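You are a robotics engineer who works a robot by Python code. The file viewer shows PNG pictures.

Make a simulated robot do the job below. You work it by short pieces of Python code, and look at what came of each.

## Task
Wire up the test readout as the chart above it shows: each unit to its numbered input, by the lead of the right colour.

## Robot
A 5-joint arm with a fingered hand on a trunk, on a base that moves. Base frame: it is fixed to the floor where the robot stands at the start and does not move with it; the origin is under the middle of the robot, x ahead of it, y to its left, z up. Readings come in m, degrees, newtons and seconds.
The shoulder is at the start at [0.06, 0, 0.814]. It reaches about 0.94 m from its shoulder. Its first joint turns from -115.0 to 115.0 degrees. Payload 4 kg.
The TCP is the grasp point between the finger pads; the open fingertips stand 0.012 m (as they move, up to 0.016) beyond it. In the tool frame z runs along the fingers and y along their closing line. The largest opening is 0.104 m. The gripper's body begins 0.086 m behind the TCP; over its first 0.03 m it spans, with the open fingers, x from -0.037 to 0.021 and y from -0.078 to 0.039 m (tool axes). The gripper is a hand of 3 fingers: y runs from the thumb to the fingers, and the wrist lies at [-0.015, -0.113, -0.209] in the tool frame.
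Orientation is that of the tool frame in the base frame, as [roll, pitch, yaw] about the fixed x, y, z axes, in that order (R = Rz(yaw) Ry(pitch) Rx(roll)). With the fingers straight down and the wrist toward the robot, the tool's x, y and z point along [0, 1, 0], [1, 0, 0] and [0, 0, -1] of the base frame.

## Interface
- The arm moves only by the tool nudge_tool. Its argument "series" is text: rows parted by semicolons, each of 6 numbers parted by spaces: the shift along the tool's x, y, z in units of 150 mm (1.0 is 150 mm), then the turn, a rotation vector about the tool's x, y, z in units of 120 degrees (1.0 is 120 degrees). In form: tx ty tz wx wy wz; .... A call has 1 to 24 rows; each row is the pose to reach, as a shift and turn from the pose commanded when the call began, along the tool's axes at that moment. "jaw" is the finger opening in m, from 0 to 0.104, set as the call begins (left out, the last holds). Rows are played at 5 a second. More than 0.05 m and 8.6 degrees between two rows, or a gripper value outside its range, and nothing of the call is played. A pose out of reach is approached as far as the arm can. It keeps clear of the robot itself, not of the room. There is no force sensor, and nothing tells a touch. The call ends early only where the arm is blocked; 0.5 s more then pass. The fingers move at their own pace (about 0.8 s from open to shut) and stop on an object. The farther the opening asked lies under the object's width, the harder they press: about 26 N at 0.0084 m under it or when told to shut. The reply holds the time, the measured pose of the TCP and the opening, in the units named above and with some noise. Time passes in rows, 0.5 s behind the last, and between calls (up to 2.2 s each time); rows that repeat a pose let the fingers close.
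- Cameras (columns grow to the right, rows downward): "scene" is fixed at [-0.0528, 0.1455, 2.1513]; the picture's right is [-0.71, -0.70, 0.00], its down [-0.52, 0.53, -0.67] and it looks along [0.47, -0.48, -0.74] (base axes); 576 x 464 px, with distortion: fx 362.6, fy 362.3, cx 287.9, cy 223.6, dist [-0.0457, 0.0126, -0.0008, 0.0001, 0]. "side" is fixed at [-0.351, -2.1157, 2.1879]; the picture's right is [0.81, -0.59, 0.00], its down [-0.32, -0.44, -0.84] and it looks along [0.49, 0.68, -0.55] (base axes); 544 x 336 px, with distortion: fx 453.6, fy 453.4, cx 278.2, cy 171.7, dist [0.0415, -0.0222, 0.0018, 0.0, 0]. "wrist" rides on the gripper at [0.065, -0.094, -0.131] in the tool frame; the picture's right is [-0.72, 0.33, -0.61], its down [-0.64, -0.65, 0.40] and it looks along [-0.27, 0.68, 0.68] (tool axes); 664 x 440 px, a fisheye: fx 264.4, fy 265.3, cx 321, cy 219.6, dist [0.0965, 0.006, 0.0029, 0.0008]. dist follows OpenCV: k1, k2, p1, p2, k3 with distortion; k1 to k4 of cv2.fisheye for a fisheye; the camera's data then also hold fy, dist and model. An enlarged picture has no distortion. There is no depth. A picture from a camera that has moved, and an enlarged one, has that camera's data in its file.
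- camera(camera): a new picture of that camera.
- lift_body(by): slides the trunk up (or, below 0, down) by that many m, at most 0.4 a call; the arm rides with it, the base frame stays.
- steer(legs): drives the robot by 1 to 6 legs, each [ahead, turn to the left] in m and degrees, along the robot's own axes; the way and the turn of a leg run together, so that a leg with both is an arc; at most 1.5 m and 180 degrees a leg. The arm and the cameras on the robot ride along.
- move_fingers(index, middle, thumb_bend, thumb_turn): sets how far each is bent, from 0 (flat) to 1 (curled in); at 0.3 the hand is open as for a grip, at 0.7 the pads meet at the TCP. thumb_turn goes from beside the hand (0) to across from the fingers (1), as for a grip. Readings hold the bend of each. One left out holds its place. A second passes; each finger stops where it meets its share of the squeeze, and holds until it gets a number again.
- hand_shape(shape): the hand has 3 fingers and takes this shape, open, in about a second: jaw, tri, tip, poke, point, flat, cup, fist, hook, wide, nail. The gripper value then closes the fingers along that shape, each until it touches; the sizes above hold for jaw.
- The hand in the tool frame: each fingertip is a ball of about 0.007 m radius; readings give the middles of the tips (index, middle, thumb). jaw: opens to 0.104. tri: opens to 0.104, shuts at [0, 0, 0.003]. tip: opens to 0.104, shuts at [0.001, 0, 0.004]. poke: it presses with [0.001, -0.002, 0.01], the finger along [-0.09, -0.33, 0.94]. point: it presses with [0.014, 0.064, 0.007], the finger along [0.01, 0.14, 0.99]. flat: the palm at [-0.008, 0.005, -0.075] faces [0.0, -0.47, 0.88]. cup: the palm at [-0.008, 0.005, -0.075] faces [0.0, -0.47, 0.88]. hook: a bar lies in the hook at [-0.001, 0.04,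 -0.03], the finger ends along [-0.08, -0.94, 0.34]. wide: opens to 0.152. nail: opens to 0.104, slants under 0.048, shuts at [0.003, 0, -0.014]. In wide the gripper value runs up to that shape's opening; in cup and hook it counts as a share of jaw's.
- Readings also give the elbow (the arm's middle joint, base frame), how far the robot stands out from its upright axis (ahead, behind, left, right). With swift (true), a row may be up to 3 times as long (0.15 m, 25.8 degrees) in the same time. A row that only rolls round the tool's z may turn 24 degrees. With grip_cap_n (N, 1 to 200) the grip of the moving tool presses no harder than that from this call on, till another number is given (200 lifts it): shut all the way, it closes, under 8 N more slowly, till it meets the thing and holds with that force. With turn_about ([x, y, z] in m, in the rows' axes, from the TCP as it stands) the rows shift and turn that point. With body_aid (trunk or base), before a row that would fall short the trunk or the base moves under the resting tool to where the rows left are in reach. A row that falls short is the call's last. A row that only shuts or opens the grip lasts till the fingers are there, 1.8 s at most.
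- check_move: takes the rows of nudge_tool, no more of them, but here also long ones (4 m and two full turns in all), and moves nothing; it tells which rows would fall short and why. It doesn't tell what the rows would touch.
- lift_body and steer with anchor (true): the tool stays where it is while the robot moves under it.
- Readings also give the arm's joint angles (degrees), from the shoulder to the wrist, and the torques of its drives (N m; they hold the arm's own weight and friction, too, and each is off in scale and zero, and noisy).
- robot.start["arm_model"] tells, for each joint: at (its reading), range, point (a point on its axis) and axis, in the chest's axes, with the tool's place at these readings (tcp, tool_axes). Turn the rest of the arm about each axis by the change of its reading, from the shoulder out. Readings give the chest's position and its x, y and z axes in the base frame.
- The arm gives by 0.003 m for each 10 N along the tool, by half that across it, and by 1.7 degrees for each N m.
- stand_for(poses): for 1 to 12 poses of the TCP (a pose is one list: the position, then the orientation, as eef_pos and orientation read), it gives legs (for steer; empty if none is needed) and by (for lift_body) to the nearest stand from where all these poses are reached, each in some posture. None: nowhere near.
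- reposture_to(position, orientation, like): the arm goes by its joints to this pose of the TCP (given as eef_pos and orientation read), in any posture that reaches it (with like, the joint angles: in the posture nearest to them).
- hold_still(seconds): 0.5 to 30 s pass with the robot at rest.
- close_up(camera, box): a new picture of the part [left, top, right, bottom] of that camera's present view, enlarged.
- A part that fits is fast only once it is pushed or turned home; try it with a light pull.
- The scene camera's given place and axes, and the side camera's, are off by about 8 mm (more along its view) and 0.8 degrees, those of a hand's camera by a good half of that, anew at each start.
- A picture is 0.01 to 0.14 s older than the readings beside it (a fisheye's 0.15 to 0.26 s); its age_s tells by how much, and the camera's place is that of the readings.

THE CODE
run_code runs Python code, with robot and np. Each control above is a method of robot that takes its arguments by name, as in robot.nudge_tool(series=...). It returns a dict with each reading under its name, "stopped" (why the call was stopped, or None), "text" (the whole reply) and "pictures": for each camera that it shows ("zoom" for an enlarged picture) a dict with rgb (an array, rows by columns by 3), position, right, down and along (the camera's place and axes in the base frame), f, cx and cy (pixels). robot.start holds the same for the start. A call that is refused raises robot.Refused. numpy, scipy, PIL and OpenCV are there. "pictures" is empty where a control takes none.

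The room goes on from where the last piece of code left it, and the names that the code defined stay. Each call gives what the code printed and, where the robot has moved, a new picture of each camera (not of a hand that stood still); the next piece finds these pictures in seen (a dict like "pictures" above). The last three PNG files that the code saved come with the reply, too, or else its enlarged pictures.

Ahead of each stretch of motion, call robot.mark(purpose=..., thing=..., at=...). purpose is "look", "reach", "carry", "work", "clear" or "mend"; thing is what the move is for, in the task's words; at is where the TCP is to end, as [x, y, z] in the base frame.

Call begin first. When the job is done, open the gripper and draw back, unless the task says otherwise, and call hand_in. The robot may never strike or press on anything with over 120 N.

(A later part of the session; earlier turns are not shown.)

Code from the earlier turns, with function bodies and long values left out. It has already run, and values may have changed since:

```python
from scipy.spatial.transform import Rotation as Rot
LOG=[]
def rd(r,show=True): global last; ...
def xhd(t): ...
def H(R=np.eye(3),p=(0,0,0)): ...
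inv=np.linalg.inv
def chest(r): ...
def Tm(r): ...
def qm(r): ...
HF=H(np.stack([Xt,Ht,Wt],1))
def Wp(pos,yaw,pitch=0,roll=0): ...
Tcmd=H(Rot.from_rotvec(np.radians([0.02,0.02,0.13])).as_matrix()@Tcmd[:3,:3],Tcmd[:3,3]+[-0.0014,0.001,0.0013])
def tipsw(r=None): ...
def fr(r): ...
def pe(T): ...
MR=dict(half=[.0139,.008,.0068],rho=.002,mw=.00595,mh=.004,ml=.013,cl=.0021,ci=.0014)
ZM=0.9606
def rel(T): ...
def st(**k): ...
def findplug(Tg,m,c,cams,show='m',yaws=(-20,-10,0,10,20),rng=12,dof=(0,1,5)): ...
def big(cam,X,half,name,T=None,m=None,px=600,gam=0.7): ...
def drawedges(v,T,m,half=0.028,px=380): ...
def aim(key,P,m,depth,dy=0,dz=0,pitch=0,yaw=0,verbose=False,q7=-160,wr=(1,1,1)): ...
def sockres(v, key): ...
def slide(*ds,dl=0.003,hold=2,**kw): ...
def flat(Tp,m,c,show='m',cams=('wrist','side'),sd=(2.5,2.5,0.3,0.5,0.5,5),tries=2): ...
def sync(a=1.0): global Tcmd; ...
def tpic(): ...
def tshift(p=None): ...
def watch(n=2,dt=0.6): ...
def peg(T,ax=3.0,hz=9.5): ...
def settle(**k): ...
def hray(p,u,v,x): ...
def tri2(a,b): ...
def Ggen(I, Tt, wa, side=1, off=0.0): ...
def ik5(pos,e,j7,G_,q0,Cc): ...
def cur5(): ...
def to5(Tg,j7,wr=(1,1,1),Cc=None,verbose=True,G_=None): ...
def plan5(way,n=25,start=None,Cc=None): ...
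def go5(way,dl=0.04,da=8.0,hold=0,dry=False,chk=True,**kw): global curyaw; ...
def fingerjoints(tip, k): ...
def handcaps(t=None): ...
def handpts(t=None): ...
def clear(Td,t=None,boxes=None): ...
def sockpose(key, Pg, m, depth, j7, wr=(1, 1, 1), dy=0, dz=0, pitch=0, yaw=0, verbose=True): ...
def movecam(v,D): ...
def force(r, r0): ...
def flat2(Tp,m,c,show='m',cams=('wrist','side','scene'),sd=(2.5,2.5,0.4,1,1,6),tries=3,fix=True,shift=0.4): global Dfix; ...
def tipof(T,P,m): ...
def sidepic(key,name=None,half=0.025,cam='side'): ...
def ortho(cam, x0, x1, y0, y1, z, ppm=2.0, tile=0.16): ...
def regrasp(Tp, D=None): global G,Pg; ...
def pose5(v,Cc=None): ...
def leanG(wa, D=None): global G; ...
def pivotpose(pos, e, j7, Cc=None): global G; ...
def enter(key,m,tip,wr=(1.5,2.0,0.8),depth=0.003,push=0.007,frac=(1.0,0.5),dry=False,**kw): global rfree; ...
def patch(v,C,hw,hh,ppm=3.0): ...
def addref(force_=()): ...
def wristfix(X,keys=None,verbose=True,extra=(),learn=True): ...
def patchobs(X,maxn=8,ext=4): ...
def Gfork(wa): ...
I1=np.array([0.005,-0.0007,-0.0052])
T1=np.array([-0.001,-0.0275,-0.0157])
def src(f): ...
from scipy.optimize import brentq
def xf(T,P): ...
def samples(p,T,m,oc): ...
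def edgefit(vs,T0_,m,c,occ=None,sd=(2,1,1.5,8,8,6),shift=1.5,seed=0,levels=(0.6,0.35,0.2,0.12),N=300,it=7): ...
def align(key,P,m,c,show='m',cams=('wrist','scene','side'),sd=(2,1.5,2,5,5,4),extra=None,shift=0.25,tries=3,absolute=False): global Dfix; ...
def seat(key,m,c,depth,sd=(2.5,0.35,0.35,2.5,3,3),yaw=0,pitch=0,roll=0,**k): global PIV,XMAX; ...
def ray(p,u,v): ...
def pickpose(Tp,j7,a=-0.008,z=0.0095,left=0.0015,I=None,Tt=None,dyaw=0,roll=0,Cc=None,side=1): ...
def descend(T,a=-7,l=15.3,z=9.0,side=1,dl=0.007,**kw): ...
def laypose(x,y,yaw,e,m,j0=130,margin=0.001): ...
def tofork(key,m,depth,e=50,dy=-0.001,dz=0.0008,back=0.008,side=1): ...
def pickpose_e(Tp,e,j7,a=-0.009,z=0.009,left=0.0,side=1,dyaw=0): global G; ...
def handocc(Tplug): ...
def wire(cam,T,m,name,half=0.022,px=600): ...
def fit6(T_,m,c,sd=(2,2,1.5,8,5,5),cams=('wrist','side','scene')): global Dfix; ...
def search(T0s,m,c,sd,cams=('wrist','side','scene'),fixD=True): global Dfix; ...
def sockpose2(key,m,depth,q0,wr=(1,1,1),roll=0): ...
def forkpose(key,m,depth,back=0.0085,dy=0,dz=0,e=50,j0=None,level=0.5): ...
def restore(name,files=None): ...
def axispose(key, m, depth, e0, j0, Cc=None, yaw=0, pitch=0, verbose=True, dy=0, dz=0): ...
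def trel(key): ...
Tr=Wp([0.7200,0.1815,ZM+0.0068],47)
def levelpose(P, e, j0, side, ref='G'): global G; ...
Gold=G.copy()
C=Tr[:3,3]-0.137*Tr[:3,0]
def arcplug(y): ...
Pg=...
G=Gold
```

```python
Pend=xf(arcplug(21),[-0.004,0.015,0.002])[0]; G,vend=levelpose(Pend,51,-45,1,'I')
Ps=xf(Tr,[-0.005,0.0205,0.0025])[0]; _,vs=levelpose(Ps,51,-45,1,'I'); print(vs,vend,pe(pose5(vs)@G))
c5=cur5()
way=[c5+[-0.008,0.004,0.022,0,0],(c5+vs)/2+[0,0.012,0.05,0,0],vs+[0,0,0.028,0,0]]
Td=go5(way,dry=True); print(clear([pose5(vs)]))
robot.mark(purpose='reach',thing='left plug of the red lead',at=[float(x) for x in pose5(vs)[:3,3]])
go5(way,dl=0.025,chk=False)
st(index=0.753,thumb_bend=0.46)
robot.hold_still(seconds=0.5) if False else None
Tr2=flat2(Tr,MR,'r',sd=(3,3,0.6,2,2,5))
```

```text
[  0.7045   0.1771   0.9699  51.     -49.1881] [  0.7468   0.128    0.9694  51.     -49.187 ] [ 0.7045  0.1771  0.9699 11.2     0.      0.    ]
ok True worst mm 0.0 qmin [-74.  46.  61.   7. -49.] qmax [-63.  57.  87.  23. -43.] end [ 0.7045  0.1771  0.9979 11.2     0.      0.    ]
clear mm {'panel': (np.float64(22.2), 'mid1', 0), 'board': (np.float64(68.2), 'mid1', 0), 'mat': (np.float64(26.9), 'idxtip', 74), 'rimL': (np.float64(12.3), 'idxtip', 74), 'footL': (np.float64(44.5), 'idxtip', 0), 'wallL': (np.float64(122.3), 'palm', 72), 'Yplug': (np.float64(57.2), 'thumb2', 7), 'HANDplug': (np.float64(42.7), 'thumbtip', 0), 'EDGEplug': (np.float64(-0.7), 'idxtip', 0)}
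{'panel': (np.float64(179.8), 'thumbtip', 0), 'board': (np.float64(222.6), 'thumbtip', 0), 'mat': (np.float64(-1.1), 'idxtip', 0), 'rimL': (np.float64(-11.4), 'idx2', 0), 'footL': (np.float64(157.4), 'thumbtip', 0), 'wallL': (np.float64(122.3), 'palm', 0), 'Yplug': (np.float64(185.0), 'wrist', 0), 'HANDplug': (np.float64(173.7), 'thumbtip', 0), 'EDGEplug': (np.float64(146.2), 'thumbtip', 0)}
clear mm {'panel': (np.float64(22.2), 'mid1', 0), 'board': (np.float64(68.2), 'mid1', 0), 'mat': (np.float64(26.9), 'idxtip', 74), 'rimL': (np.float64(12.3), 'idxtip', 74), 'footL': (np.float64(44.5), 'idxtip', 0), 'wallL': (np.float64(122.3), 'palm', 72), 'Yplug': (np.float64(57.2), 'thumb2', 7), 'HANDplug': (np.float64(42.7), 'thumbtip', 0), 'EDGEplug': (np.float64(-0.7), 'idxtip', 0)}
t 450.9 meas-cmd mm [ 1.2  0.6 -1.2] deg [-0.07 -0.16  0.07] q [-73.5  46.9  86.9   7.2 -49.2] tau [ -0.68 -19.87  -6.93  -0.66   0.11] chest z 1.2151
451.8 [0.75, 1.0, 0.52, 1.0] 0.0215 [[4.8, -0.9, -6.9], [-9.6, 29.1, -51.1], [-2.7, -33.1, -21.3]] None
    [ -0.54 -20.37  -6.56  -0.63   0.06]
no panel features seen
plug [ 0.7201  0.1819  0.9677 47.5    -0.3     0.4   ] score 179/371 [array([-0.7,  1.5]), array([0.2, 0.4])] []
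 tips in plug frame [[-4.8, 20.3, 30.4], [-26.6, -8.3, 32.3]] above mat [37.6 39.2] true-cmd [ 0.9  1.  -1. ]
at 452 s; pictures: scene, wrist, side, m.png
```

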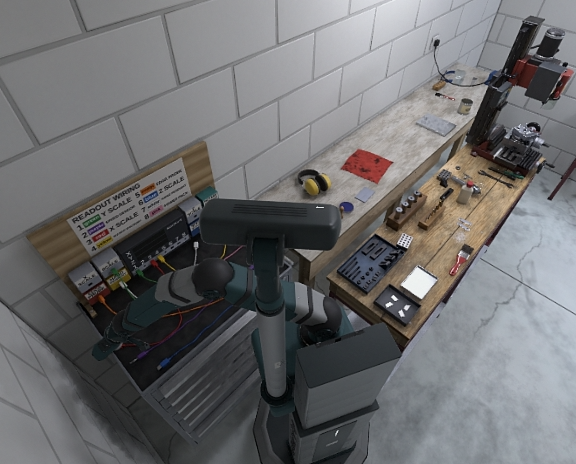

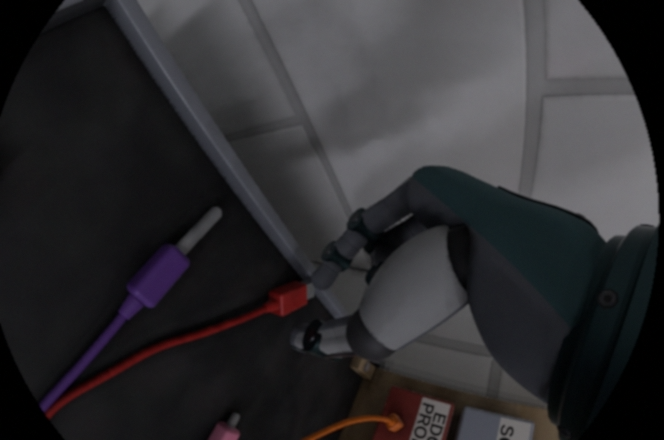

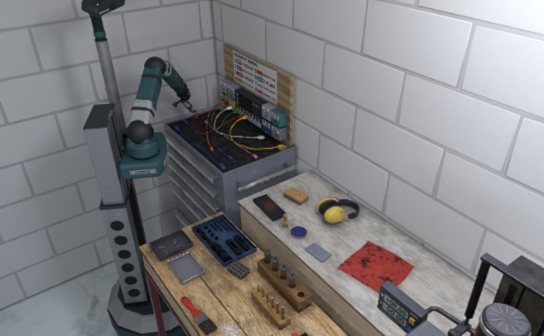

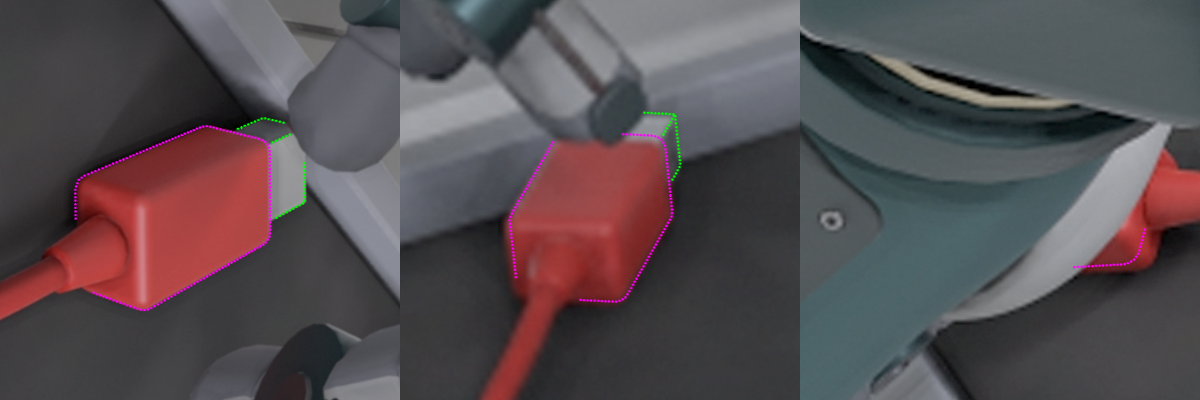

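```python
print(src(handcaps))
hc=handcaps(); T=pose5(vs)
for n in hc:
    if n.startswith('idx') or n.startswith('thumb'): print(n,np.round((xf(T@HF,np.array(hc[n][:2]))-[0.7,0.19,ZM])*1000,1).tolist(),hc[n][2])
Ic=xf(inv(HF),np.array(last['fingertips']))[0]
def tippose(P,e,j,I=None):
    I=Ic if I is None else I; pos=np.array(P,float)
    for i in range(3): pos=pos+np.array(P)-xf(pose5([*pos,e,j])@HF,I)[0]
    return np.r_[pos,e,j]
Tr=Tr2.copy(); Tr[2,3]=ZM+0.0068
for a,l,z in ((-10,16.5,12),(-12,16.5,12)):
  for e,j in ((51,-49),(51,-59),(51,-69),(51,-39),(51,-29),(65,-49),(65,-30),(65,-65),(40,-60)):
    v=tippose(xf(Tr,[a/1000,l/1000,z/1000-0.0068])[0],e,j); T=pose5(v); c=clear([T]); print(a,e,j,c['rimL'][:2],c['mat'][:2],np.round(xf(inv(Tr),xf(T,np.array(last['fingertips'])))[2]*1000,1))
```

```text
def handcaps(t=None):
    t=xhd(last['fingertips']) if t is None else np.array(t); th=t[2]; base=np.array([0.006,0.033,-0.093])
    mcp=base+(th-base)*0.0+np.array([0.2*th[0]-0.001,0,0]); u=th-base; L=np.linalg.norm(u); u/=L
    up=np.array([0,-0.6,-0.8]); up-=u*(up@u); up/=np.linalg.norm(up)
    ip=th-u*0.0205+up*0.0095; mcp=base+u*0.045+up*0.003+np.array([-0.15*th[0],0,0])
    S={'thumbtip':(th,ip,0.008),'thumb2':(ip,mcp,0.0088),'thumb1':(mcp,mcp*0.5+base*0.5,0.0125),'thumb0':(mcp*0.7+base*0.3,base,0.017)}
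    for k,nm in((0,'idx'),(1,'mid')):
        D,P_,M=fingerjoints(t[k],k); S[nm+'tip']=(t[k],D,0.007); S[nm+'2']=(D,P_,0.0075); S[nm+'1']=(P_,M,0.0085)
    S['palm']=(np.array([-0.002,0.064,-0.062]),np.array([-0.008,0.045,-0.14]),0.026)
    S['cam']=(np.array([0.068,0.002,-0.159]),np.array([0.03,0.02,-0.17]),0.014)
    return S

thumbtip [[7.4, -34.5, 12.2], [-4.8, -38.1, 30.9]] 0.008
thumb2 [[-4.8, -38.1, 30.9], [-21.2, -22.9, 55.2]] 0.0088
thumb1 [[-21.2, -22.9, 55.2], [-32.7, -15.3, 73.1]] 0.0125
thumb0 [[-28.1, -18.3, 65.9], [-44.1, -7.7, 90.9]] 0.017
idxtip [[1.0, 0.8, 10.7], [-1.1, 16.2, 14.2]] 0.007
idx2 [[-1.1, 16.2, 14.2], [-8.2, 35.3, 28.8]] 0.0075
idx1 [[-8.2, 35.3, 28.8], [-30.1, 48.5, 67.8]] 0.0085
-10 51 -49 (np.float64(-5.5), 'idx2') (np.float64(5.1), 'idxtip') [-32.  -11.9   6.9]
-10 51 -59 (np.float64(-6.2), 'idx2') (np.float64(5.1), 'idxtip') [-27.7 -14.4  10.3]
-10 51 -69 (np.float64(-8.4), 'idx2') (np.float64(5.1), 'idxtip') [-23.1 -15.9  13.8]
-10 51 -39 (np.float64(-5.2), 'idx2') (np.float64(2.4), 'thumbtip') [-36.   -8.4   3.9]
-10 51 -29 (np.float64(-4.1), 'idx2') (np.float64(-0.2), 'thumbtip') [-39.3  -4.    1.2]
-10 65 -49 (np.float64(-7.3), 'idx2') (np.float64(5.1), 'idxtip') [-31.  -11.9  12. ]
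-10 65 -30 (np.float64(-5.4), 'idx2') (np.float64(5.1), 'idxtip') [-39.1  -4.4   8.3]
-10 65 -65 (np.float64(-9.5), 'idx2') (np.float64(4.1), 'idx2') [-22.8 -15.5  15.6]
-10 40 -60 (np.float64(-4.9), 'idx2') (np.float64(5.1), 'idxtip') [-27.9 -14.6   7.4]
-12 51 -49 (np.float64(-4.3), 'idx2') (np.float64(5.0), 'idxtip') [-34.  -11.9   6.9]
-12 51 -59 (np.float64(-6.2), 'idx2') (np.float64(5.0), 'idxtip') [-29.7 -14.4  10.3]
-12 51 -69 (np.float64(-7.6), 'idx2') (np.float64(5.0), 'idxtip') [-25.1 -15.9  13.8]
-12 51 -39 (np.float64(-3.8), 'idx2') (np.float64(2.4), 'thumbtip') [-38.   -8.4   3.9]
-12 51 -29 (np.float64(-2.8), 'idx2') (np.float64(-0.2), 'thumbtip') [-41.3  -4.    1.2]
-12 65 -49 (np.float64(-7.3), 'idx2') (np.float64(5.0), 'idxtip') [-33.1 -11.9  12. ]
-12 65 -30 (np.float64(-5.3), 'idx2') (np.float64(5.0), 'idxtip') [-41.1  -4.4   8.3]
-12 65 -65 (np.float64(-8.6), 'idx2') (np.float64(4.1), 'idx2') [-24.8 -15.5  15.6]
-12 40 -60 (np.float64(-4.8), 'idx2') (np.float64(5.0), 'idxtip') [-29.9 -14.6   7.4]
at 452 s; pictures: none, as the robot has not moved
```

```python
D=[]
for l in LOG:
    if 'bend' in l and l.get('shape')=='fingers': D.append([l['bend'][0],*xf(inv(HF),np.array(l['fingertips']))[0]*1000])
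D=np.array(D)
for b in np.unique(D[:,0]): print(b,(D[:,0]==b).sum(),np.round(np.median(D[D[:,0]==b,1:],0),1))
th=xhd(last['fingertips'])
for I in ([5,-0.9,-6.5],[5,1,0.1],[5.5,1.9,3.7],[6,3.2,7.4],[6,8.5,11.2],[6,13.7,15]):
  I=np.array(I)/1000; t=th.copy(); t[0]=I
  for a,l,z in ((-8,17,9),):
    v=tippose(xf(Tr,[a/1000,l/1000,z/1000-0.0068])[0],51,-49,I); T=pose5(v); c=clear([T],t); hc=handcaps(t)
    print(I*1000,c['rimL'][:2],np.round((xf(T@HF,np.array(hc['idxtip'][:2]))-[0.7,0.19,ZM])*1000,1).tolist(),'G',np.round(v[:3],4),'thumb',np.round(xf(inv(Tr),xf(T@HF,t))[2]*1000,1))
q=big('side',np.array([0.70,0.20,ZM+0.02]),0.05,'z1'); q=big('wrist',np.array([0.705,0.195,ZM+0.02]),0.04,'z2')
```

```text
0.71 5 [6.2 2.9 4. ]
0.72 5 [1.6 4.6 2.5]
0.73 9 [ 4.9  1.  -1.1]
0.74 81 [ 5.1 -0.3 -2.8]
0.75 123 [ 5.  -1.1 -5.1]
0.76 45 [ 4.9 -1.2 -7.8]
0.77 23 [  5.1  -2.2 -10.8]
0.78 17 [  4.8  -1.7 -13.1]
0.79 3 [  5.   -1.6 -15.3]
0.8 15 [  5.2  -1.1 -18.7]
0.81 1 [  5.1  -4.3 -21.2]
0.82 1 [  4.4   0.2 -22.4]
0.86 1 [  5.3   6.3 -32.6]
0.87 1 [  4.8   3.  -34.2]
0.91 2 [  4.7  12.8 -41.6]
0.96 1 [  4.5  20.2 -47.4]
1.0 2 [  6.   29.8 -49.5]
[ 5.  -0.9 -6.5] (np.float64(-7.4), 'idx2') [[2.2, -2.5, 9.1], [0.3, 12.9, 12.9]] G [0.7055 0.1735 0.9687] thumb [-30.2 -11.5   4.4]
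[5.  1.  0.1] (np.float64(-7.0), 'idx2') [[2.2, -2.5, 9.1], [-1.0, 12.5, 15.3]] G [0.7029 0.1689 0.9731] thumb [-35.4 -12.7   8.8]
[5.5 1.9 3.7] (np.float64(-6.0), 'idx2') [[2.2, -2.5, 9.1], [-1.5, 12.3, 17.3]] G [0.7019 0.1664 0.9757] thumb [-37.9 -13.5  11.4]
[6.  3.2 7.4] (np.float64(-3.1), 'idx2') [[2.2, -2.5, 9.1], [-2.5, 11.7, 20.2]] G [0.7009 0.1636 0.9783] thumb [-40.7 -14.7  14. ]
[ 6.   8.5 11.2] (np.float64(-0.0), 'idx2') [[2.2, -2.5, 9.1], [-3.2, 7.7, 21.2]] G [0.6999 0.1572 0.9791] thumb [-46.2 -18.2  14.9]
[ 6.  13.7 15. ] (np.float64(1.6), 'idx2') [[2.2, -2.5, 9.1], [-3.5, 5.8, 21.6]] G [0.6989 0.1509 0.9799] thumb [-51.6 -21.6  15.7]
at 452 s; pictures: z1.png, z2.png
```

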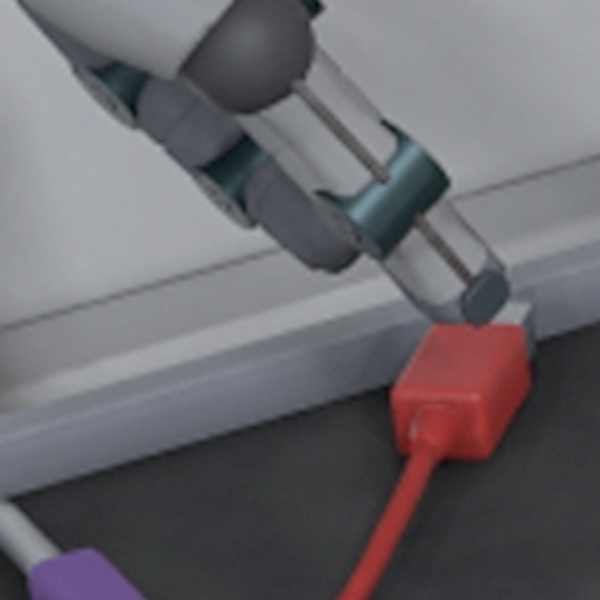

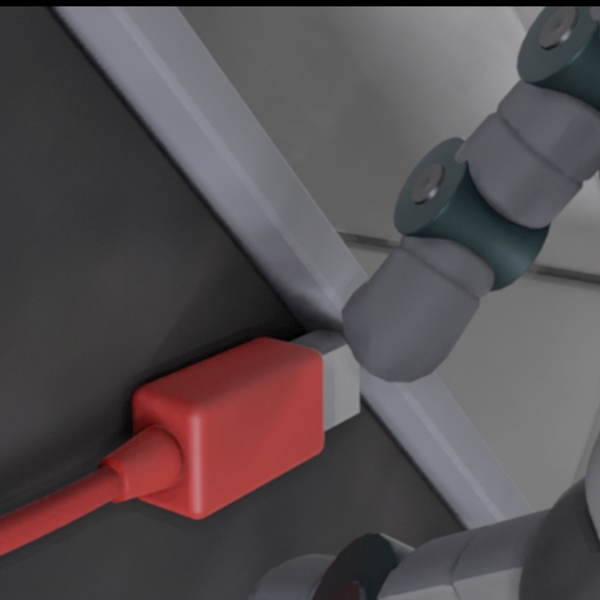

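```python
C=Tr[:3,3]-0.137*Tr[:3,0]
for a,l,z in ((-8,17.3,10.5),):
  for e in (70,80,88,95):
   for j in (-70,-85,-100,-115):
    v=tippose(xf(Tr,[a/1000,l/1000,z/1000-0.0068])[0],e,j); T=pose5(v); c=clear([T]); q,er=ik5(v[:3],e,j,G,qm(last),chest(last)); hc=handcaps()
    print(e,j,c['rimL'][:2],c['mat'][:2],'DIP',np.round(xf(inv(Tr),xf(T@HF,hc['idxtip'][1]))[0]*1000,1),'thumb',np.round(xf(inv(Tr),xf(T,np.array(last['fingertips'])))[2]*1000,1),np.round(q),round(er*1000,1))
```

```text
70 -70 (np.float64(-11.4), 'idx2') (np.float64(1.6), 'idx2') DIP [-2.3 32.   2.1] thumb [-17.  -15.3  16.1] [-74.  57.  68.  35. -70.] 0.0
70 -85 (np.float64(-12.2), 'idx2') (np.float64(0.2), 'idx2') DIP [-6.2 32.8  0.7] thumb [ -8.6 -15.3  19. ] [-75.  56.  71.  33. -85.] 0.0
70 -100 (np.float64(-13.6), 'idx1') (np.float64(-1.2), 'idx2') DIP [-10.1  32.4  -0.6] thumb [ -0.5 -12.9  21.8] [ -75.   55.   74.   32. -100.] 0.0
70 -115 (np.float64(-10.9), 'mid1') (np.float64(-2.5), 'idx2') DIP [-13.7  31.   -1.9] thumb [ 6.5 -8.5 24.2] [ -76.   53.   77.   30. -115.] 0.0
80 -70 (np.float64(-11.4), 'idx2') (np.float64(0.6), 'idx2') DIP [-2.6 32.   1.1] thumb [-14.8 -15.3  17.4] [-74.  65.  52.  53. -70.] 0.0
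80 -85 (np.float64(-12.3), 'idx2') (np.float64(-0.1), 'idx2') DIP [-6.7 32.8  0.5] thumb [ -6.  -15.3  18.8] [-75.  63.  56.  51. -85.] 0.0
80 -100 (np.float64(-12.7), 'idx1') (np.float64(-0.8), 'idx2') DIP [-10.8  32.4  -0.2] thumb [  2.4 -12.9  20.2] [ -75.   61.   60.   49. -100.] 0.0
80 -115 (np.float64(-10.3), 'mid1') (np.float64(-1.4), 'idx2') DIP [-14.6  31.   -0.8] thumb [ 9.8 -8.5 21.4] [ -76.   59.   64.   47. -115.] 0.0
88 -70 (np.float64(-11.3), 'idx2') (np.float64(-0.1), 'idx2') DIP [-3.  32.   0.4] thumb [-12.9 -15.3  18.1] [-74.  76.  31.  72. -70.] 0.0
88 -85 (np.float64(-12.2), 'idx2') (np.float64(-0.2), 'idx2') DIP [-7.2 32.8  0.3] thumb [ -3.9 -15.3  18.4] [-75.  72.  38.  68. -85.] 0.0
88 -100 (np.float64(-11.6), 'idx1') (np.float64(-0.3), 'idx2') DIP [-11.3  32.4   0.2] thumb [  4.6 -12.9  18.6] [ -75.   69.   44.   65. -100.] 0.0
88 -115 (np.float64(-10.0), 'mid1') (np.float64(-0.5), 'idx2') DIP [-15.2  31.    0.1] thumb [12.1 -8.5 18.8] [ -76.   66.   50.   62. -115.] 0.0
95 -70 (np.float64(-12.0), 'idx1') (np.float64(-0.1), 'idx2') DIP [-22.3  33.5   0.5] thumb [-29.9 -13.9  19.2] [-75.  85.  12.  87. -70.] 76.7
95 -85 (np.float64(-11.3), 'idx1') (np.float64(0.0), 'idx2') DIP [-18.   33.6   0.6] thumb [-12.6 -14.5  18.1] [-75.  85.  12.  87. -85.] 39.5
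95 -100 (np.float64(-10.7), 'idx1') (np.float64(0.1), 'idx2') DIP [-12.3  32.5   0.7] thumb [  5.7 -12.9  17. ] [ -75.   85.   12.   88. -100.] 2.0
95 -115 (np.float64(-9.7), 'mid1') (np.float64(0.4), 'idx2') DIP [-15.6  31.    1. ] thumb [13.8 -8.5 16.2] [ -76.   75.   32.   78. -115.] 0.0
at 452 s; pictures: none, as the robot has not moved
```

```python
for a,l,z in ((-7,17.3,11.5),):
  for e in (88,95,100):
   for j in (-125,-135,-145,-155,-165):
    v=tippose(xf(Tr,[a/1000,l/1000,z/1000-0.0068])[0],e,j); T=pose5(v); c=clear([T]); q,er=ik5(v[:3],e,j,G,qm(last),chest(last)); hc=handcaps()
    print(e,j,c['rimL'][:2],c['mat'][:2],'DIP',np.round(xf(inv(Tr),xf(T@HF,hc['idxtip'][1]))[0]*1000,1),'thumb',np.round(xf(inv(Tr),xf(T,np.array(last['fingertips'])))[2]*1000,1),np.round(q),round(er*1000,1))
for e in (20,30,40,51):
   for j in (-49,-30,-15,0,20):
    v=tippose(xf(Tr,[-0.007,0.0173,0.011-0.0068])[0],e,j); T=pose5(v); c=clear([T]); q,er=ik5(v[:3],e,j,G,qm(last),chest(last)); hc=handcaps()
    print(e,j,c['rimL'][:2],c['mat'][:2],'DIP',np.round(xf(inv(Tr),xf(T@HF,hc['idxtip'][1]))[0]*1000,1),'thumb',np.round(xf(inv(Tr),xf(T,np.array(last['fingertips'])))[2]*1000,1),np.round(q),round(er*1000,1))
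```

```text
88 -125 (np.float64(-9.2), 'mid1') (np.float64(0.5), 'idx2') DIP [-16.5  29.6   1.1] thumb [17.3 -4.5 19.9] [ -76.   64.   53.   61. -125.] 0.0
88 -135 (np.float64(-7.3), 'mid1') (np.float64(0.4), 'idx2') DIP [-18.4  27.7   1. ] thumb [20.7  0.1 20. ] [ -76.   62.   56.   59. -135.] 0.0
88 -145 (np.float64(-0.5), 'mid1') (np.float64(0.3), 'idx2') DIP [-20.   25.6   1. ] thumb [23.2  5.1 20. ] [ -75.   61.   59.   58. -145.] 0.0
88 -155 (np.float64(3.0), 'thumbtip') (np.float64(0.3), 'idx2') DIP [-21.2  23.3   1. ] thumb [24.8 10.4 20. ] [ -75.   60.   62.   57. -155.] 0.0
88 -165 (np.float64(3.0), 'thumbtip') (np.float64(0.3), 'idx2') DIP [-22.   20.8   0.9] thumb [25.5 15.9 20. ] [ -75.   59.   64.   56. -165.] 0.0
95 -125 (np.float64(-8.1), 'mid1') (np.float64(1.6), 'idx2') DIP [-16.8  29.6   2.2] thumb [18.9 -4.5 16.8] [ -76.   72.   37.   76. -125.] 0.0
95 -135 (np.float64(-7.2), 'mid1') (np.float64(1.8), 'idx2') DIP [-18.8  27.7   2.4] thumb [22.3  0.  16.5] [ -76.   70.   42.   73. -135.] 0.0
95 -145 (np.float64(-0.8), 'thumbtip') (np.float64(1.9), 'idx2') DIP [-20.4  25.6   2.6] thumb [24.8  5.1 16.2] [ -75.   68.   46.   71. -145.] 0.0
95 -155 (np.float64(-1.0), 'thumbtip') (np.float64(2.0), 'idx2') DIP [-21.6  23.3   2.7] thumb [26.5 10.4 16. ] [ -75.   66.   49.   70. -155.] 0.0
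95 -165 (np.float64(-1.0), 'thumbtip') (np.float64(2.1), 'idx2') DIP [-22.4  20.8   2.8] thumb [27.2 15.8 15.9] [ -75.   65.   52.   69. -165.] 0.0
100 -125 (np.float64(-7.2), 'mid1') (np.float64(2.6), 'idx2') DIP [-20.6  29.8   3.2] thumb [16.3 -4.3 14.6] [ -76.   85.   12.   93. -125.] 10.9
100 -135 (np.float64(-6.1), 'mid1') (np.float64(2.8), 'idx2') DIP [-18.9  27.7   3.5] thumb [23.2  0.  13.9] [ -76.   79.   23.   87. -135.] 0.0
100 -145 (np.float64(-3.6), 'thumbtip') (np.float64(3.1), 'idx2') DIP [-20.5  25.6   3.8] thumb [25.7  5.  13.4] [ -75.   75.   31.   83. -145.] 0.0
100 -155 (np.float64(-3.9), 'thumbtip') (np.float64(3.3), 'idx2') DIP [-21.7  23.3   4. ] thumb [27.3 10.4 13.1] [ -75.   72.   37.   81. -155.] 0.0
100 -165 (np.float64(-4.0), 'thumbtip') (np.float64(3.5), 'idx2') DIP [-22.5  20.8   4.2] thumb [28.  15.8 12.9] [ -75.   70.   40.   79. -165.] 0.0
20 -49 (np.float64(-4.1), 'idx2') (np.float64(-6.5), 'thumbtip') DIP [-0.1 29.3 12. ] thumb [-26.8 -11.3  -5.1] [-73.  52. 105. -46. -49.] 0.0
20 -30 (np.float64(-0.4), 'idx2') (np.float64(-14.7), 'thumbtip') DIP [ 1.1 25.3 15.3] thumb [-30.   -4.2 -13.3] [-72.  51. 105. -46. -30.] 0.0
20 -15 (np.float64(2.1), 'idxtip') (np.float64(-19.4), 'thumbtip') DIP [ 1.6 21.5 16.9] thumb [-31.6   3.3 -18. ] [-71.  52. 105. -46. -15.] 0.0
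20 0 (np.float64(4.2), 'idxtip') (np.float64(-22.2), 'thumbtip') DIP [ 1.5 17.4 17.6] thumb [-32.2  11.8 -20.9] [-70.  52. 105. -47.   0.] 0.0
20 20 (np.float64(6.7), 'idxtip') (np.float64(-22.8), 'thumbtip') DIP [ 0.7 11.9 17. ] thumb [-31.3  23.6 -21.6] [-69.  53. 105. -48.  20.] 0.0
30 -49 (np.float64(-5.6), 'idx2') (np.float64(-3.1), 'thumbtip') DIP [ 1.1 29.3 10.8] thumb [-28.2 -11.2  -1.7] [-73.  49. 101. -30. -49.] 0.0
30 -30 (np.float64(-2.3), 'idx2') (np.float64(-10.6), 'thumbtip') DIP [ 2.9 25.2 13.8] thumb [-32.7  -4.   -9.2] [-72.  49. 101. -30. -30.] 0.0
30 -15 (np.float64(-0.0), 'idx2') (np.float64(-15.0), 'thumbtip') DIP [ 3.6 21.3 15.3] thumb [-35.1   3.6 -13.6] [-71.  49. 101. -30. -15.] 0.0
30 0 (np.float64(2.2), 'idx2') (np.float64(-17.6), 'thumbtip') DIP [ 3.7 17.2 16. ] thumb [-36.1  12.1 -16.3] [-70.  49. 102. -31.   0.] 0.0
30 20 (np.float64(5.4), 'idx2') (np.float64(-18.1), 'thumbtip') DIP [ 2.8 11.7 15.4] thumb [-35.4  24.  -16.9] [-69.  50. 102. -32.  20.] 0.0
40 -49 (np.float64(-7.1), 'idx2') (np.float64(0.5), 'thumbtip') DIP [ 2.2 29.2  9.4] thumb [-28.9 -11.2   1.9] [-73.  48.  96. -14. -49.] 0.0
40 -30 (np.float64(-4.4), 'idx2') (np.float64(-6.2), 'thumbtip') DIP [ 4.4 25.1 12. ] thumb [-34.7  -3.8  -4.7] [-72.  48.  95. -14. -30.] 0.0
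40 -15 (np.float64(-2.3), 'idx2') (np.float64(-10.0), 'thumbtip') DIP [ 5.4 21.2 13.3] thumb [-37.8   3.8  -8.6] [-71.  48.  95. -14. -15.] 0.0
40 0 (np.float64(-0.1), 'idx2') (np.float64(-12.3), 'thumbtip') DIP [ 5.6 17.  13.9] thumb [-39.3  12.4 -11. ] [-70.  48.  96. -14.   0.] 0.0
40 20 (np.float64(3.4), 'idx2') (np.float64(-12.8), 'thumbtip') DIP [ 4.6 11.5 13.4] thumb [-38.6  24.4 -11.6] [-69.  49.  97. -16.  20.] 0.0
51 -49 (np.float64(-8.3), 'idx2') (np.float64(4.1), 'idxtip') DIP [ 3.  29.2  7.6] thumb [-29.  -11.1   5.9] [-73.  50.  87.   4. -49.] 0.0
51 -30 (np.float64(-6.7), 'idx2') (np.float64(-0.9), 'thumbtip') DIP [ 5.7 25.   9.8] thumb [-36.   -3.7   0.5] [-72.  50.  86.   5. -30.] 0.0
51 -15 (np.float64(-4.9), 'idx2') (np.float64(-4.1), 'thumbtip') DIP [ 6.9 21.1 10.9] thumb [-39.7   4.   -2.7] [-71.  50.  87.   5. -15.] 0.0
51 0 (np.float64(-2.5), 'idx2') (np.float64(-6.0), 'thumbtip') DIP [ 7.2 16.8 11.3] thumb [-41.6  12.7  -4.7] [-70.  50.  88.   4.   0.] 0.0
51 20 (np.float64(1.7), 'idx2') (np.float64(-6.4), 'thumbtip') DIP [ 6.1 11.3 10.9] thumb [-41.   24.7  -5.1] [-69.  49.  89.   2.  20.] 0.0
at 452 s; pictures: none, as the robot has not moved
```

```python
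def pp(T,a,l,z): P=xf(T,[a/1000,l/1000,0])[0]; P[2]=ZM+z/1000; return P
off=np.array([0.0009,0.001,-0.001])
way=[tippose(pp(Tr,-7,19.5,38)-off,62,-80),tippose(pp(Tr,-9,19,35)-off,74,-115),tippose(pp(Tr,-10,18.5,28)-off,82,-142),tippose(pp(Tr,-10,18.3,21)-off,84,-148)]
Td=go5(way,dry=True); print(clear([pose5(tippose(pp(Tr,-10,17.5,12),84,-148))]))
go5(way,dl=0.02,hold=1)
Tr2=flat2(Tr,MR,'r',sd=(3,3,0.6,2,2,5))
```

```text
ok True worst mm 0.0 qmin [ -76.   47.   68.    7. -148.] qmax [-74.  56.  87.  50. -49.] end [  0.7109   0.1919   0.9875 101.9     27.8    -30.4   ]
clear mm {'panel': (np.float64(155.0), 'thumbtip', 71), 'board': (np.float64(200.9), 'thumbtip', 73), 'mat': (np.float64(9.8), 'idx2', 99), 'rimL': (np.float64(6.3), 'mid1', 99), 'footL': (np.float64(137.7), 'thumbtip', 81), 'wallL': (np.float64(119.0), 'palm', 16), 'Yplug': (np.float64(146.4), 'cam', 99), 'HANDplug': (np.float64(160.3), 'thumbtip', 35), 'EDGEplug': (np.float64(121.6), 'thumbtip', 58)}
{'panel': (np.float64(157.9), 'thumbtip', 0), 'board': (np.float64(201.7), 'thumbtip', 0), 'mat': (np.float64(-0.2), 'idx2', 0), 'rimL': (np.float64(3.7), 'mid1', 0), 'footL': (np.float64(135.9), 'thumbtip', 0), 'wallL': (np.float64(144.3), 'wrist', 0), 'Yplug': (np.float64(144.7), 'cam', 0), 'HANDplug': (np.float64(165.1), 'cam', 0), 'EDGEplug': (np.float64(133.1), 'thumbtip', 0)}
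clear mm {'panel': (np.float64(155.0), 'thumbtip', 71), 'board': (np.float64(200.9), 'thumbtip', 73), 'mat': (np.float64(9.8), 'idx2', 99), 'rimL': (np.float64(6.3), 'mid1', 99), 'footL': (np.float64(137.7), 'thumbtip', 81), 'wallL': (np.float64(119.0), 'palm', 16), 'Yplug': (np.float64(146.4), 'cam', 99), 'HANDplug': (np.float64(160.3), 'thumbtip', 35), 'EDGEplug': (np.float64(121.6), 'thumbtip', 58)}
t 455.2 meas-cmd mm [ 1.5  1.8 -1.5] deg [ 0.06 -0.1   0.04] q [ -75.3   56.2   67.4   50.4 -148.1] tau [ -0.31 -21.75  -7.05  -0.01   0.07] chest z 1.2151
no panel features seen
plug [ 0.719   0.1812  0.9667 47.8     0.     -0.1   ] score 271/448 [array([-0.4,  0.4])] []
 tips in plug frame [[-7.7, 18.0, 14.5], [21.8, 7.2, 32.0]] above mat [20.5 38.1] true-cmd [ 1.5  1.8 -1.5]
at 455 s; pictures: scene, wrist, side, m.png
```

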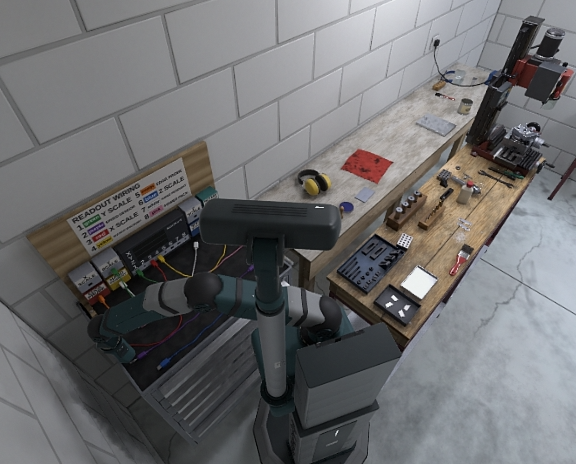

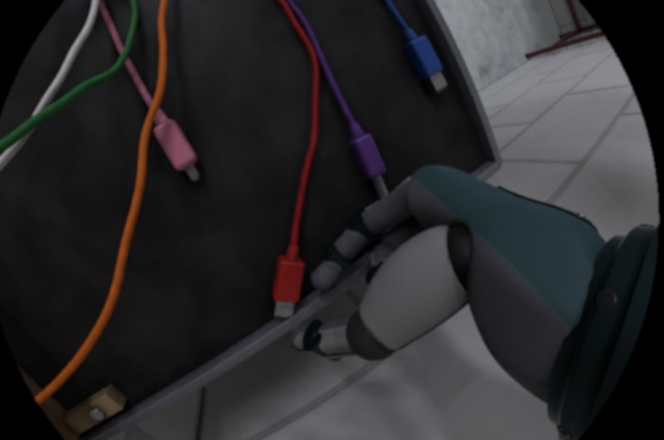

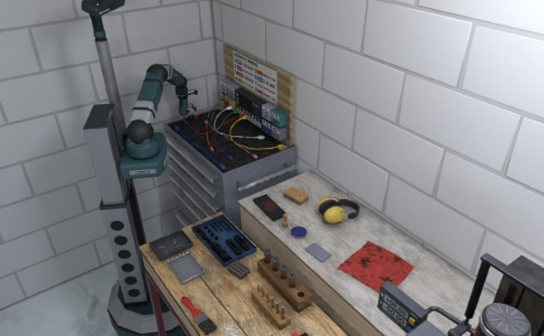

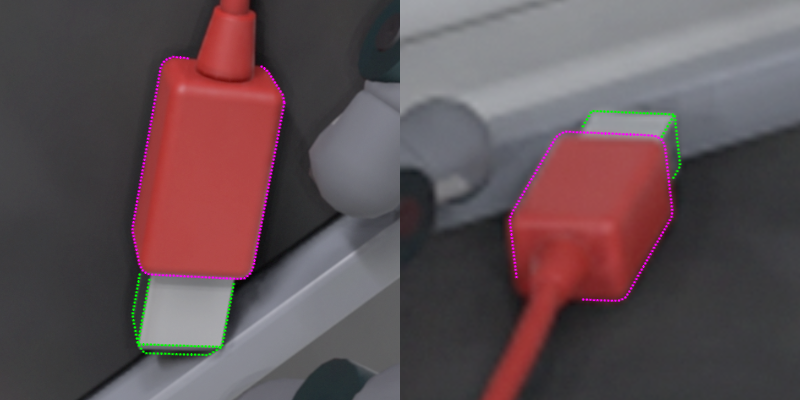

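```python
robot.mark(purpose='work',thing='turn the red lead left plug away from the rim',at=[0.74,0.16,0.975])
Tr=Tr2.copy(); C=Tr[:3,3]-0.137*Tr[:3,0]
off=tipsw()[0]-xf(Tcmd,np.array(last['fingertips']))[0]; print(off*1000)
way=[tippose(pp(Tr,-9.3,17.5,15)-off,84,-148),tippose(pp(Tr,-9.3,16.5,12)-off,84,-148)]+[tippose(pp(arcplug(y),-9.5,15,12)-off,84,-148) for y in (45,41,37,33)]
go5(way,dl=0.008,hold=1,chk=False)
Tr2=flat2(arcplug(33),MR,'r',sd=(4,3,0.6,2,2,7))
```

```text
[ 1.5031  1.7664 -1.4834]
clear mm {'panel': (np.float64(132.1), 'thumbtip', 149), 'board': (np.float64(177.2), 'thumbtip', 149), 'mat': (np.float64(1.3), 'idx2', 149), 'rimL': (np.float64(5.8), 'mid1', 14), 'footL': (np.float64(111.3), 'thumbtip', 149), 'wallL': (np.float64(144.9), 'wrist', 0), 'Yplug': (np.float64(118.3), 'cam', 149), 'HANDplug': (np.float64(143.0), 'cam', 149), 'EDGEplug': (np.float64(101.0), 'thumbtip', 149)}
t 456.9 meas-cmd mm [-0.3  1.6 -0.6] deg [-0.08  0.07  0.08] q [ -72.2   57.2   66.9   49.8 -148.1] tau [ -0.38 -21.65  -6.94  -0.03   0.08] chest z 1.2151
no panel features seen
plug [ 0.7433  0.1554  0.9668 33.2    -0.4     0.1   ] score 293/470 [array([-0. ,  0.3])] []
 tips in plug frame [[-12.7, 15.8, 6.8], [18.5, 11.2, 24.0]] above mat [12.9 30.4] true-cmd [-0.3  1.6 -0.6]
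at 457 s; pictures: scene, wrist, side, m.png
```

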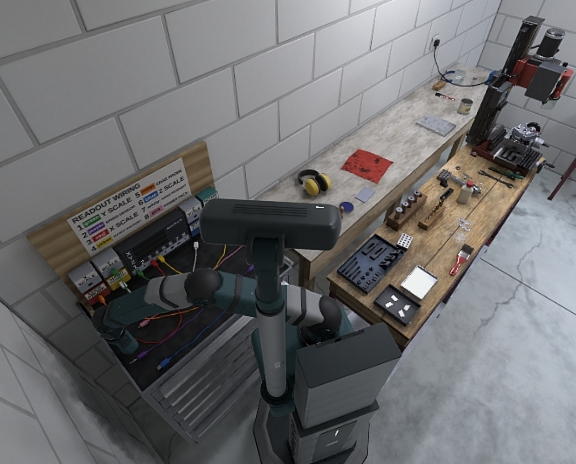

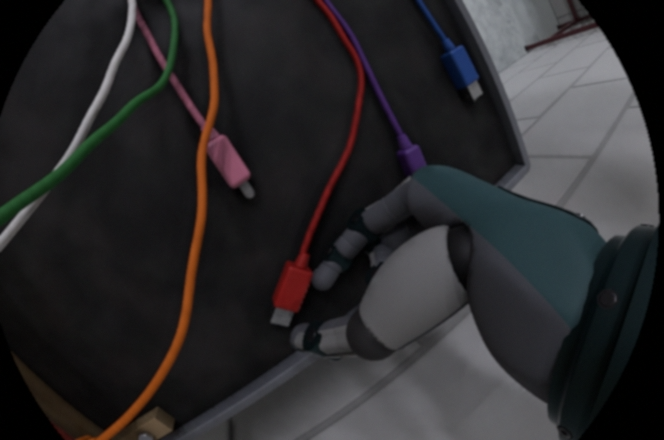

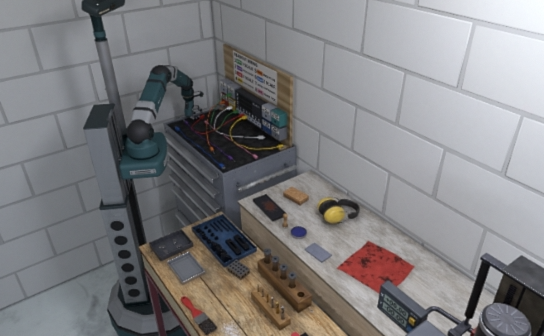

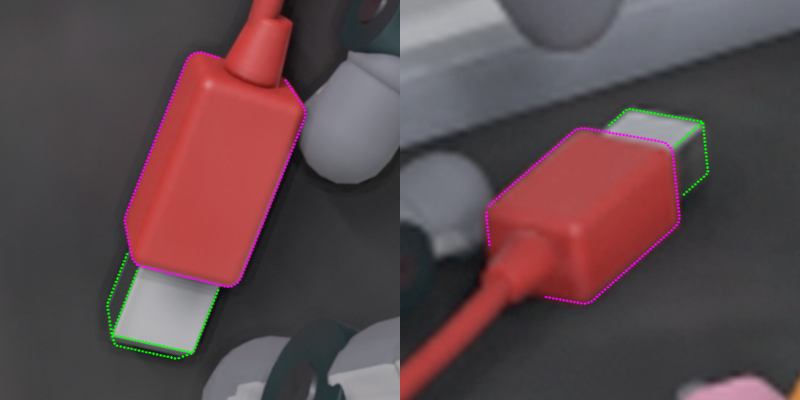

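```python
Tr=Tr2.copy(); C=Tr[:3,3]-0.137*Tr[:3,0]
off=np.array([0.0003,0.001,-0.0008])
spec=[(32,-11,12,84,-130),(29.5,-8.5,11.7,80,-105),(27,-6,11,72,-80),(24.5,-4.5,10.2,61,-61),(22,-3.5,9.5,51,-49)]
way=[tippose(pp(arcplug(y),a,15.3,z)-off,e,j) for y,a,z,e,j in spec]
for s,v in zip(spec,way): print(s,np.round(xf(inv(arcplug(s[0])),xf(pose5(v),np.array(last['fingertips'])))[2]*1000,1))
Td=go5(way,dry=True)
go5(way,dl=0.008,da=7,hold=1,chk=False)
Tr2=flat2(arcplug(22),MR,'r',sd=(4,3,0.6,2,2,7))
```

```text
(32, -11, 12, 84, -130) [16.7  0.7 24.7]
(29.5, -8.5, 11.7, 80, -105) [ 10.5 -10.4  24.2]
(27, -6, 11, 72, -80) [ -0.4 -17.9  20.9]
(24.5, -4.5, 10.2, 61, -61) [-10.2 -20.2  14. ]
(22, -3.5, 9.5, 51, -49) [-15.  -19.8   6.6]
ok True worst mm 0.0 qmin [ -72.   50.   60.    5. -148.] qmax [-68.  60.  86.  53. -49.] end [0.7484 0.1296 0.9695 5.4    0.1    0.1   ]
clear mm {'panel': (np.float64(123.1), 'thumbtip', 51), 'board': (np.float64(167.9), 'thumbtip', 52), 'mat': (np.float64(0.9), 'idx2', 44), 'rimL': (np.float64(3.9), 'mid1', 74), 'footL': (np.float64(104.4), 'thumbtip', 40), 'wallL': (np.float64(147.3), 'palm', 87), 'Yplug': (np.float64(118.3), 'cam', 0), 'HANDplug': (np.float64(113.5), 'thumbtip', 92), 'EDGEplug': (np.float64(88.4), 'thumbtip', 52)}
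clear mm {'panel': (np.float64(123.1), 'thumbtip', 51), 'board': (np.float64(167.9), 'thumbtip', 52), 'mat': (np.float64(0.9), 'idx2', 44), 'rimL': (np.float64(3.9), 'mid1', 74), 'footL': (np.float64(104.4), 'thumbtip', 40), 'wallL': (np.float64(147.3), 'palm', 87), 'Yplug': (np.float64(118.3), 'cam', 0), 'HANDplug': (np.float64(113.5), 'thumbtip', 92), 'EDGEplug': (np.float64(88.4), 'thumbtip', 52)}
t 460.9 meas-cmd mm [ 0.2  0.9 -0.5] deg [ 0.18 -0.17 -0.17] q [-68.   50.3  86.    4.6 -48.8] tau [ -0.46 -20.39  -6.75  -0.57   0.04] chest z 1.2151
no panel features seen
plug [ 0.7577  0.1311  0.9681 16.7     1.      1.5   ] score 89/283 [array([-1. ,  1.1])] []
 tips in plug frame [[-6.9, 16.1, 1.8], [-14.6, -19.0, 3.9]] above mat [ 9.8 11.1] true-cmd [ 0.2  0.9 -0.5]
at 461 s; pictures: scene, wrist, side, m.png
```

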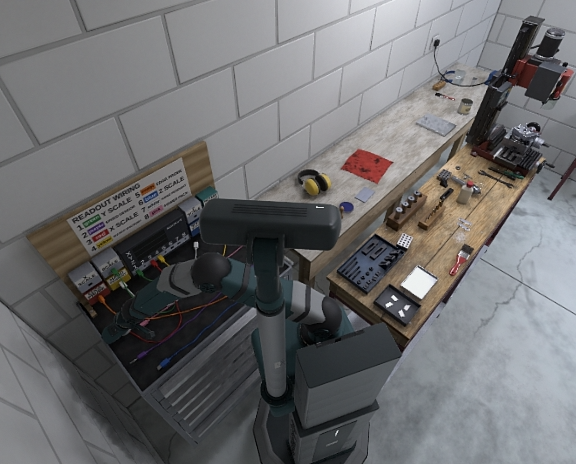

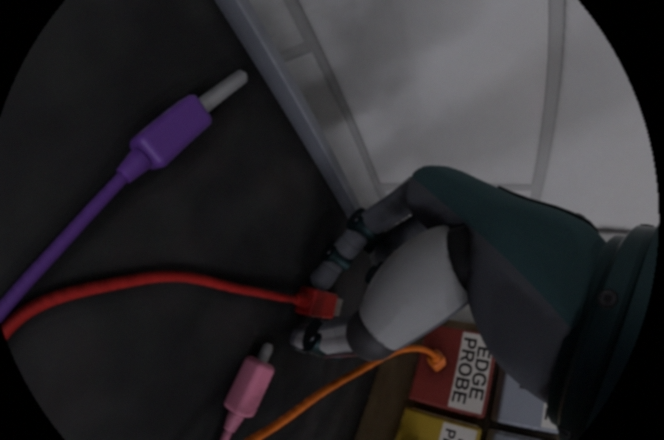

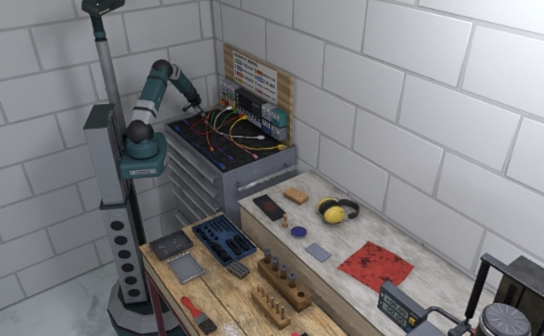

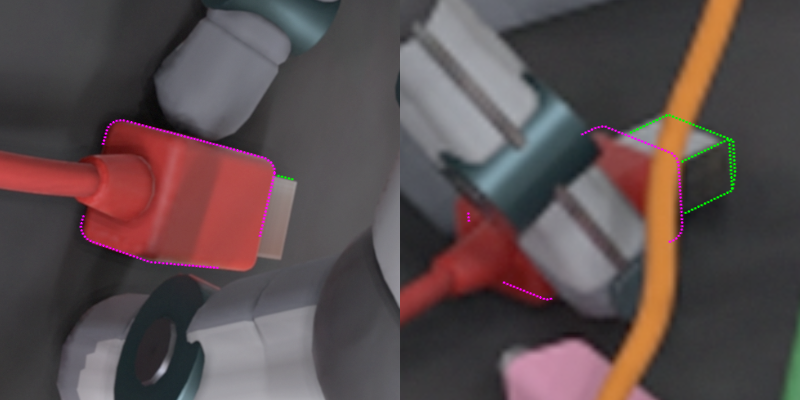

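```python
robot.mark(purpose='reach',thing='pinch the red lead left plug',at=[float(x) for x in Tcmd[:3,3]])
slide(Tr2[:3,:3]@np.array([0.0025,0.0003,-0.0004]),hold=0,grip_cap_n=16)
st(index=0.757,thumb_bend=0.65)
Tr3=flat2(Tr2@Wp([0,0,0],-3),MR,'r',sd=(3,2.5,0.8,3,3,7),tries=4)
regrasp(Tr3,Dfix); print(pe(Tm(last)@G))
```

```text
t 461.3 meas-cmd mm [ 0.   1.7 -0.3] deg [ 0.09 -0.16 -0.12] q [-67.9  50.6  85.3   4.9 -48.9] tau [ -0.51 -20.57  -6.62  -0.58   0.1 ] chest z 1.2151
462.3 [0.73, 1.0, 0.67, 1.0] 0.0107 [[4.2, 0.8, -0.4], [-9.6, 29.1, -51.1], [-2.0, -21.9, -12.1]] None
    [ -0.64 -18.12  -5.65  -0.5    0.12]
wristfix [-0.1  -0.04  0.58  0.01 -0.08 -0.01] X(0.0,0.0)
plug [ 0.7588  0.138   0.9679 12.5     2.6    -0.8   ] score 86/241 [array([-0. ,  0.8])] []
 tips in plug frame [[-5.2, 12.7, 0.3], [-9.0, -13.3, 2.5]] above mat [ 7.7 10.4] true-cmd [-1.2  0.5  1.9]
w in plug frame [ 0.595  0.303 -0.744] pinch a,u [-7.1  1.4]
[ 0.752   0.1365  0.9691 12.5     2.7    -0.8   ]
at 462 s; pictures: scene, wrist, side, m.png
```

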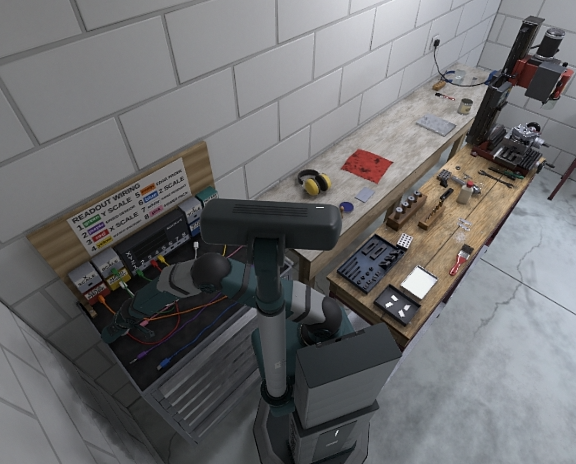

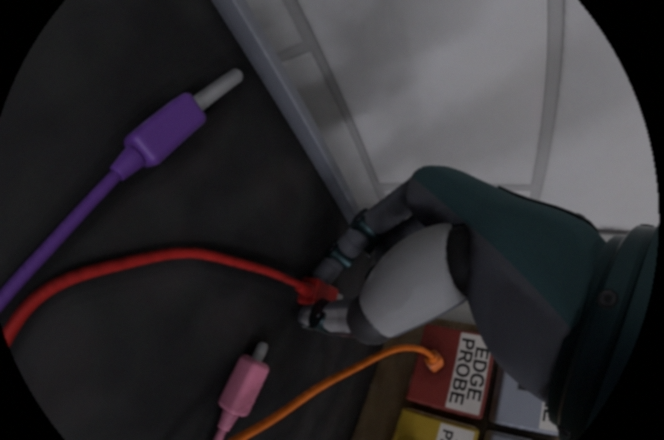

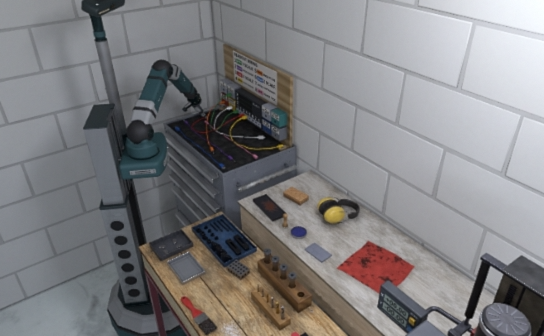

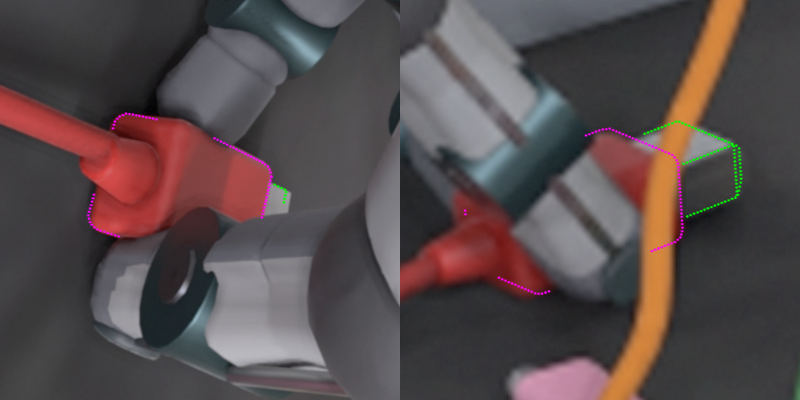

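```python
vv,T=sockpose2('X',MR,-0.007,qm(last))
c5=cur5()
way=[c5+[0,0.003,0.025,0,0],[0.775,0.145,1.07,50,-47],vv+[-0.02,0,0,0,0],vv]
Td=go5(way,dry=True)
robot.mark(purpose='carry',thing='red lead plug to X SCALE',at=[float(x) for x in T[:3,3]])
go5(way,dl=0.02,chk=False,hold=2); fr(last)
Tp,tip,Pg=align('X',Pg,MR,'r')
```

```text
[  0.8505   0.1326   1.113   48.3904 -44.023 ] q [-62.5  49.9  60.9  27.6 -44. ] plug [0.8575 0.1331 1.1114 3.4    2.1    3.3   ] {'panel': (23.7, 'mid1'), 'board': (69.7, 'mid1'), 'Yplug': (50.8, 'thumb2'), 'EDGEplug': (67.7, 'idxtip')} (np.float64(3.7), 'mid1', 0)
ok True worst mm 0.0 qmin [-68.  43.  61.   5. -49.] qmax [-63.  51.  85.  28. -44.] end [0.8505 0.1326 1.113  3.4    2.1    3.3   ]
clear mm {'panel': (np.float64(23.7), 'mid1', 99), 'board': (np.float64(69.7), 'mid1', 99), 'mat': (np.float64(-1.3), 'idxtip', 0), 'rimL': (np.float64(15.1), 'idx1', 0), 'footL': (np.float64(107.6), 'mid1', 0), 'wallL': (np.float64(157.6), 'palm', 51), 'Yplug': (np.float64(50.8), 'thumb2', 99), 'HANDplug': (np.float64(89.3), 'thumbtip', 99), 'EDGEplug': (np.float64(67.7), 'idxtip', 99)}
clear mm {'panel': (np.float64(23.7), 'mid1', 99), 'board': (np.float64(69.7), 'mid1', 99), 'mat': (np.float64(-1.3), 'idxtip', 0), 'rimL': (np.float64(15.1), 'idx1', 0), 'footL': (np.float64(107.6), 'mid1', 0), 'wallL': (np.float64(157.6), 'palm', 51), 'Yplug': (np.float64(50.8), 'thumb2', 99), 'HANDplug': (np.float64(89.3), 'thumbtip', 99), 'EDGEplug': (np.float64(67.7), 'idxtip', 99)}
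t 465.5 meas-cmd mm [-0.1  1.7 -0.5] deg [ 0.18 -0.06 -0.04] q [-62.6  50.   60.8  27.4 -43.9] tau [ -0.48 -22.87  -7.75  -0.78   0.08] chest z 1.2142
465.5 [0.73, 1.0, 0.67, 1.0] 0.0107 [[3.3, 1.5, -0.9], [-9.6, 29.1, -51.1], [-0.5, -21.1, -10.7]] None
wristfix [-0.64 -0.8  -0.99  0.1   0.03 -0.06] Y1(-0.1,0.1) HAND1(-0.0,-0.0)
tip-socket mm [-8.2 -2.4  1.5] ypr [-3.2 -4.2  1.9] score 96/290 in G [ 0.0066 -0.0002 -0.0013 -6.1    -6.7    -1.4   ] others []
at 465 s; pictures: scene, wrist, side, m.png
```

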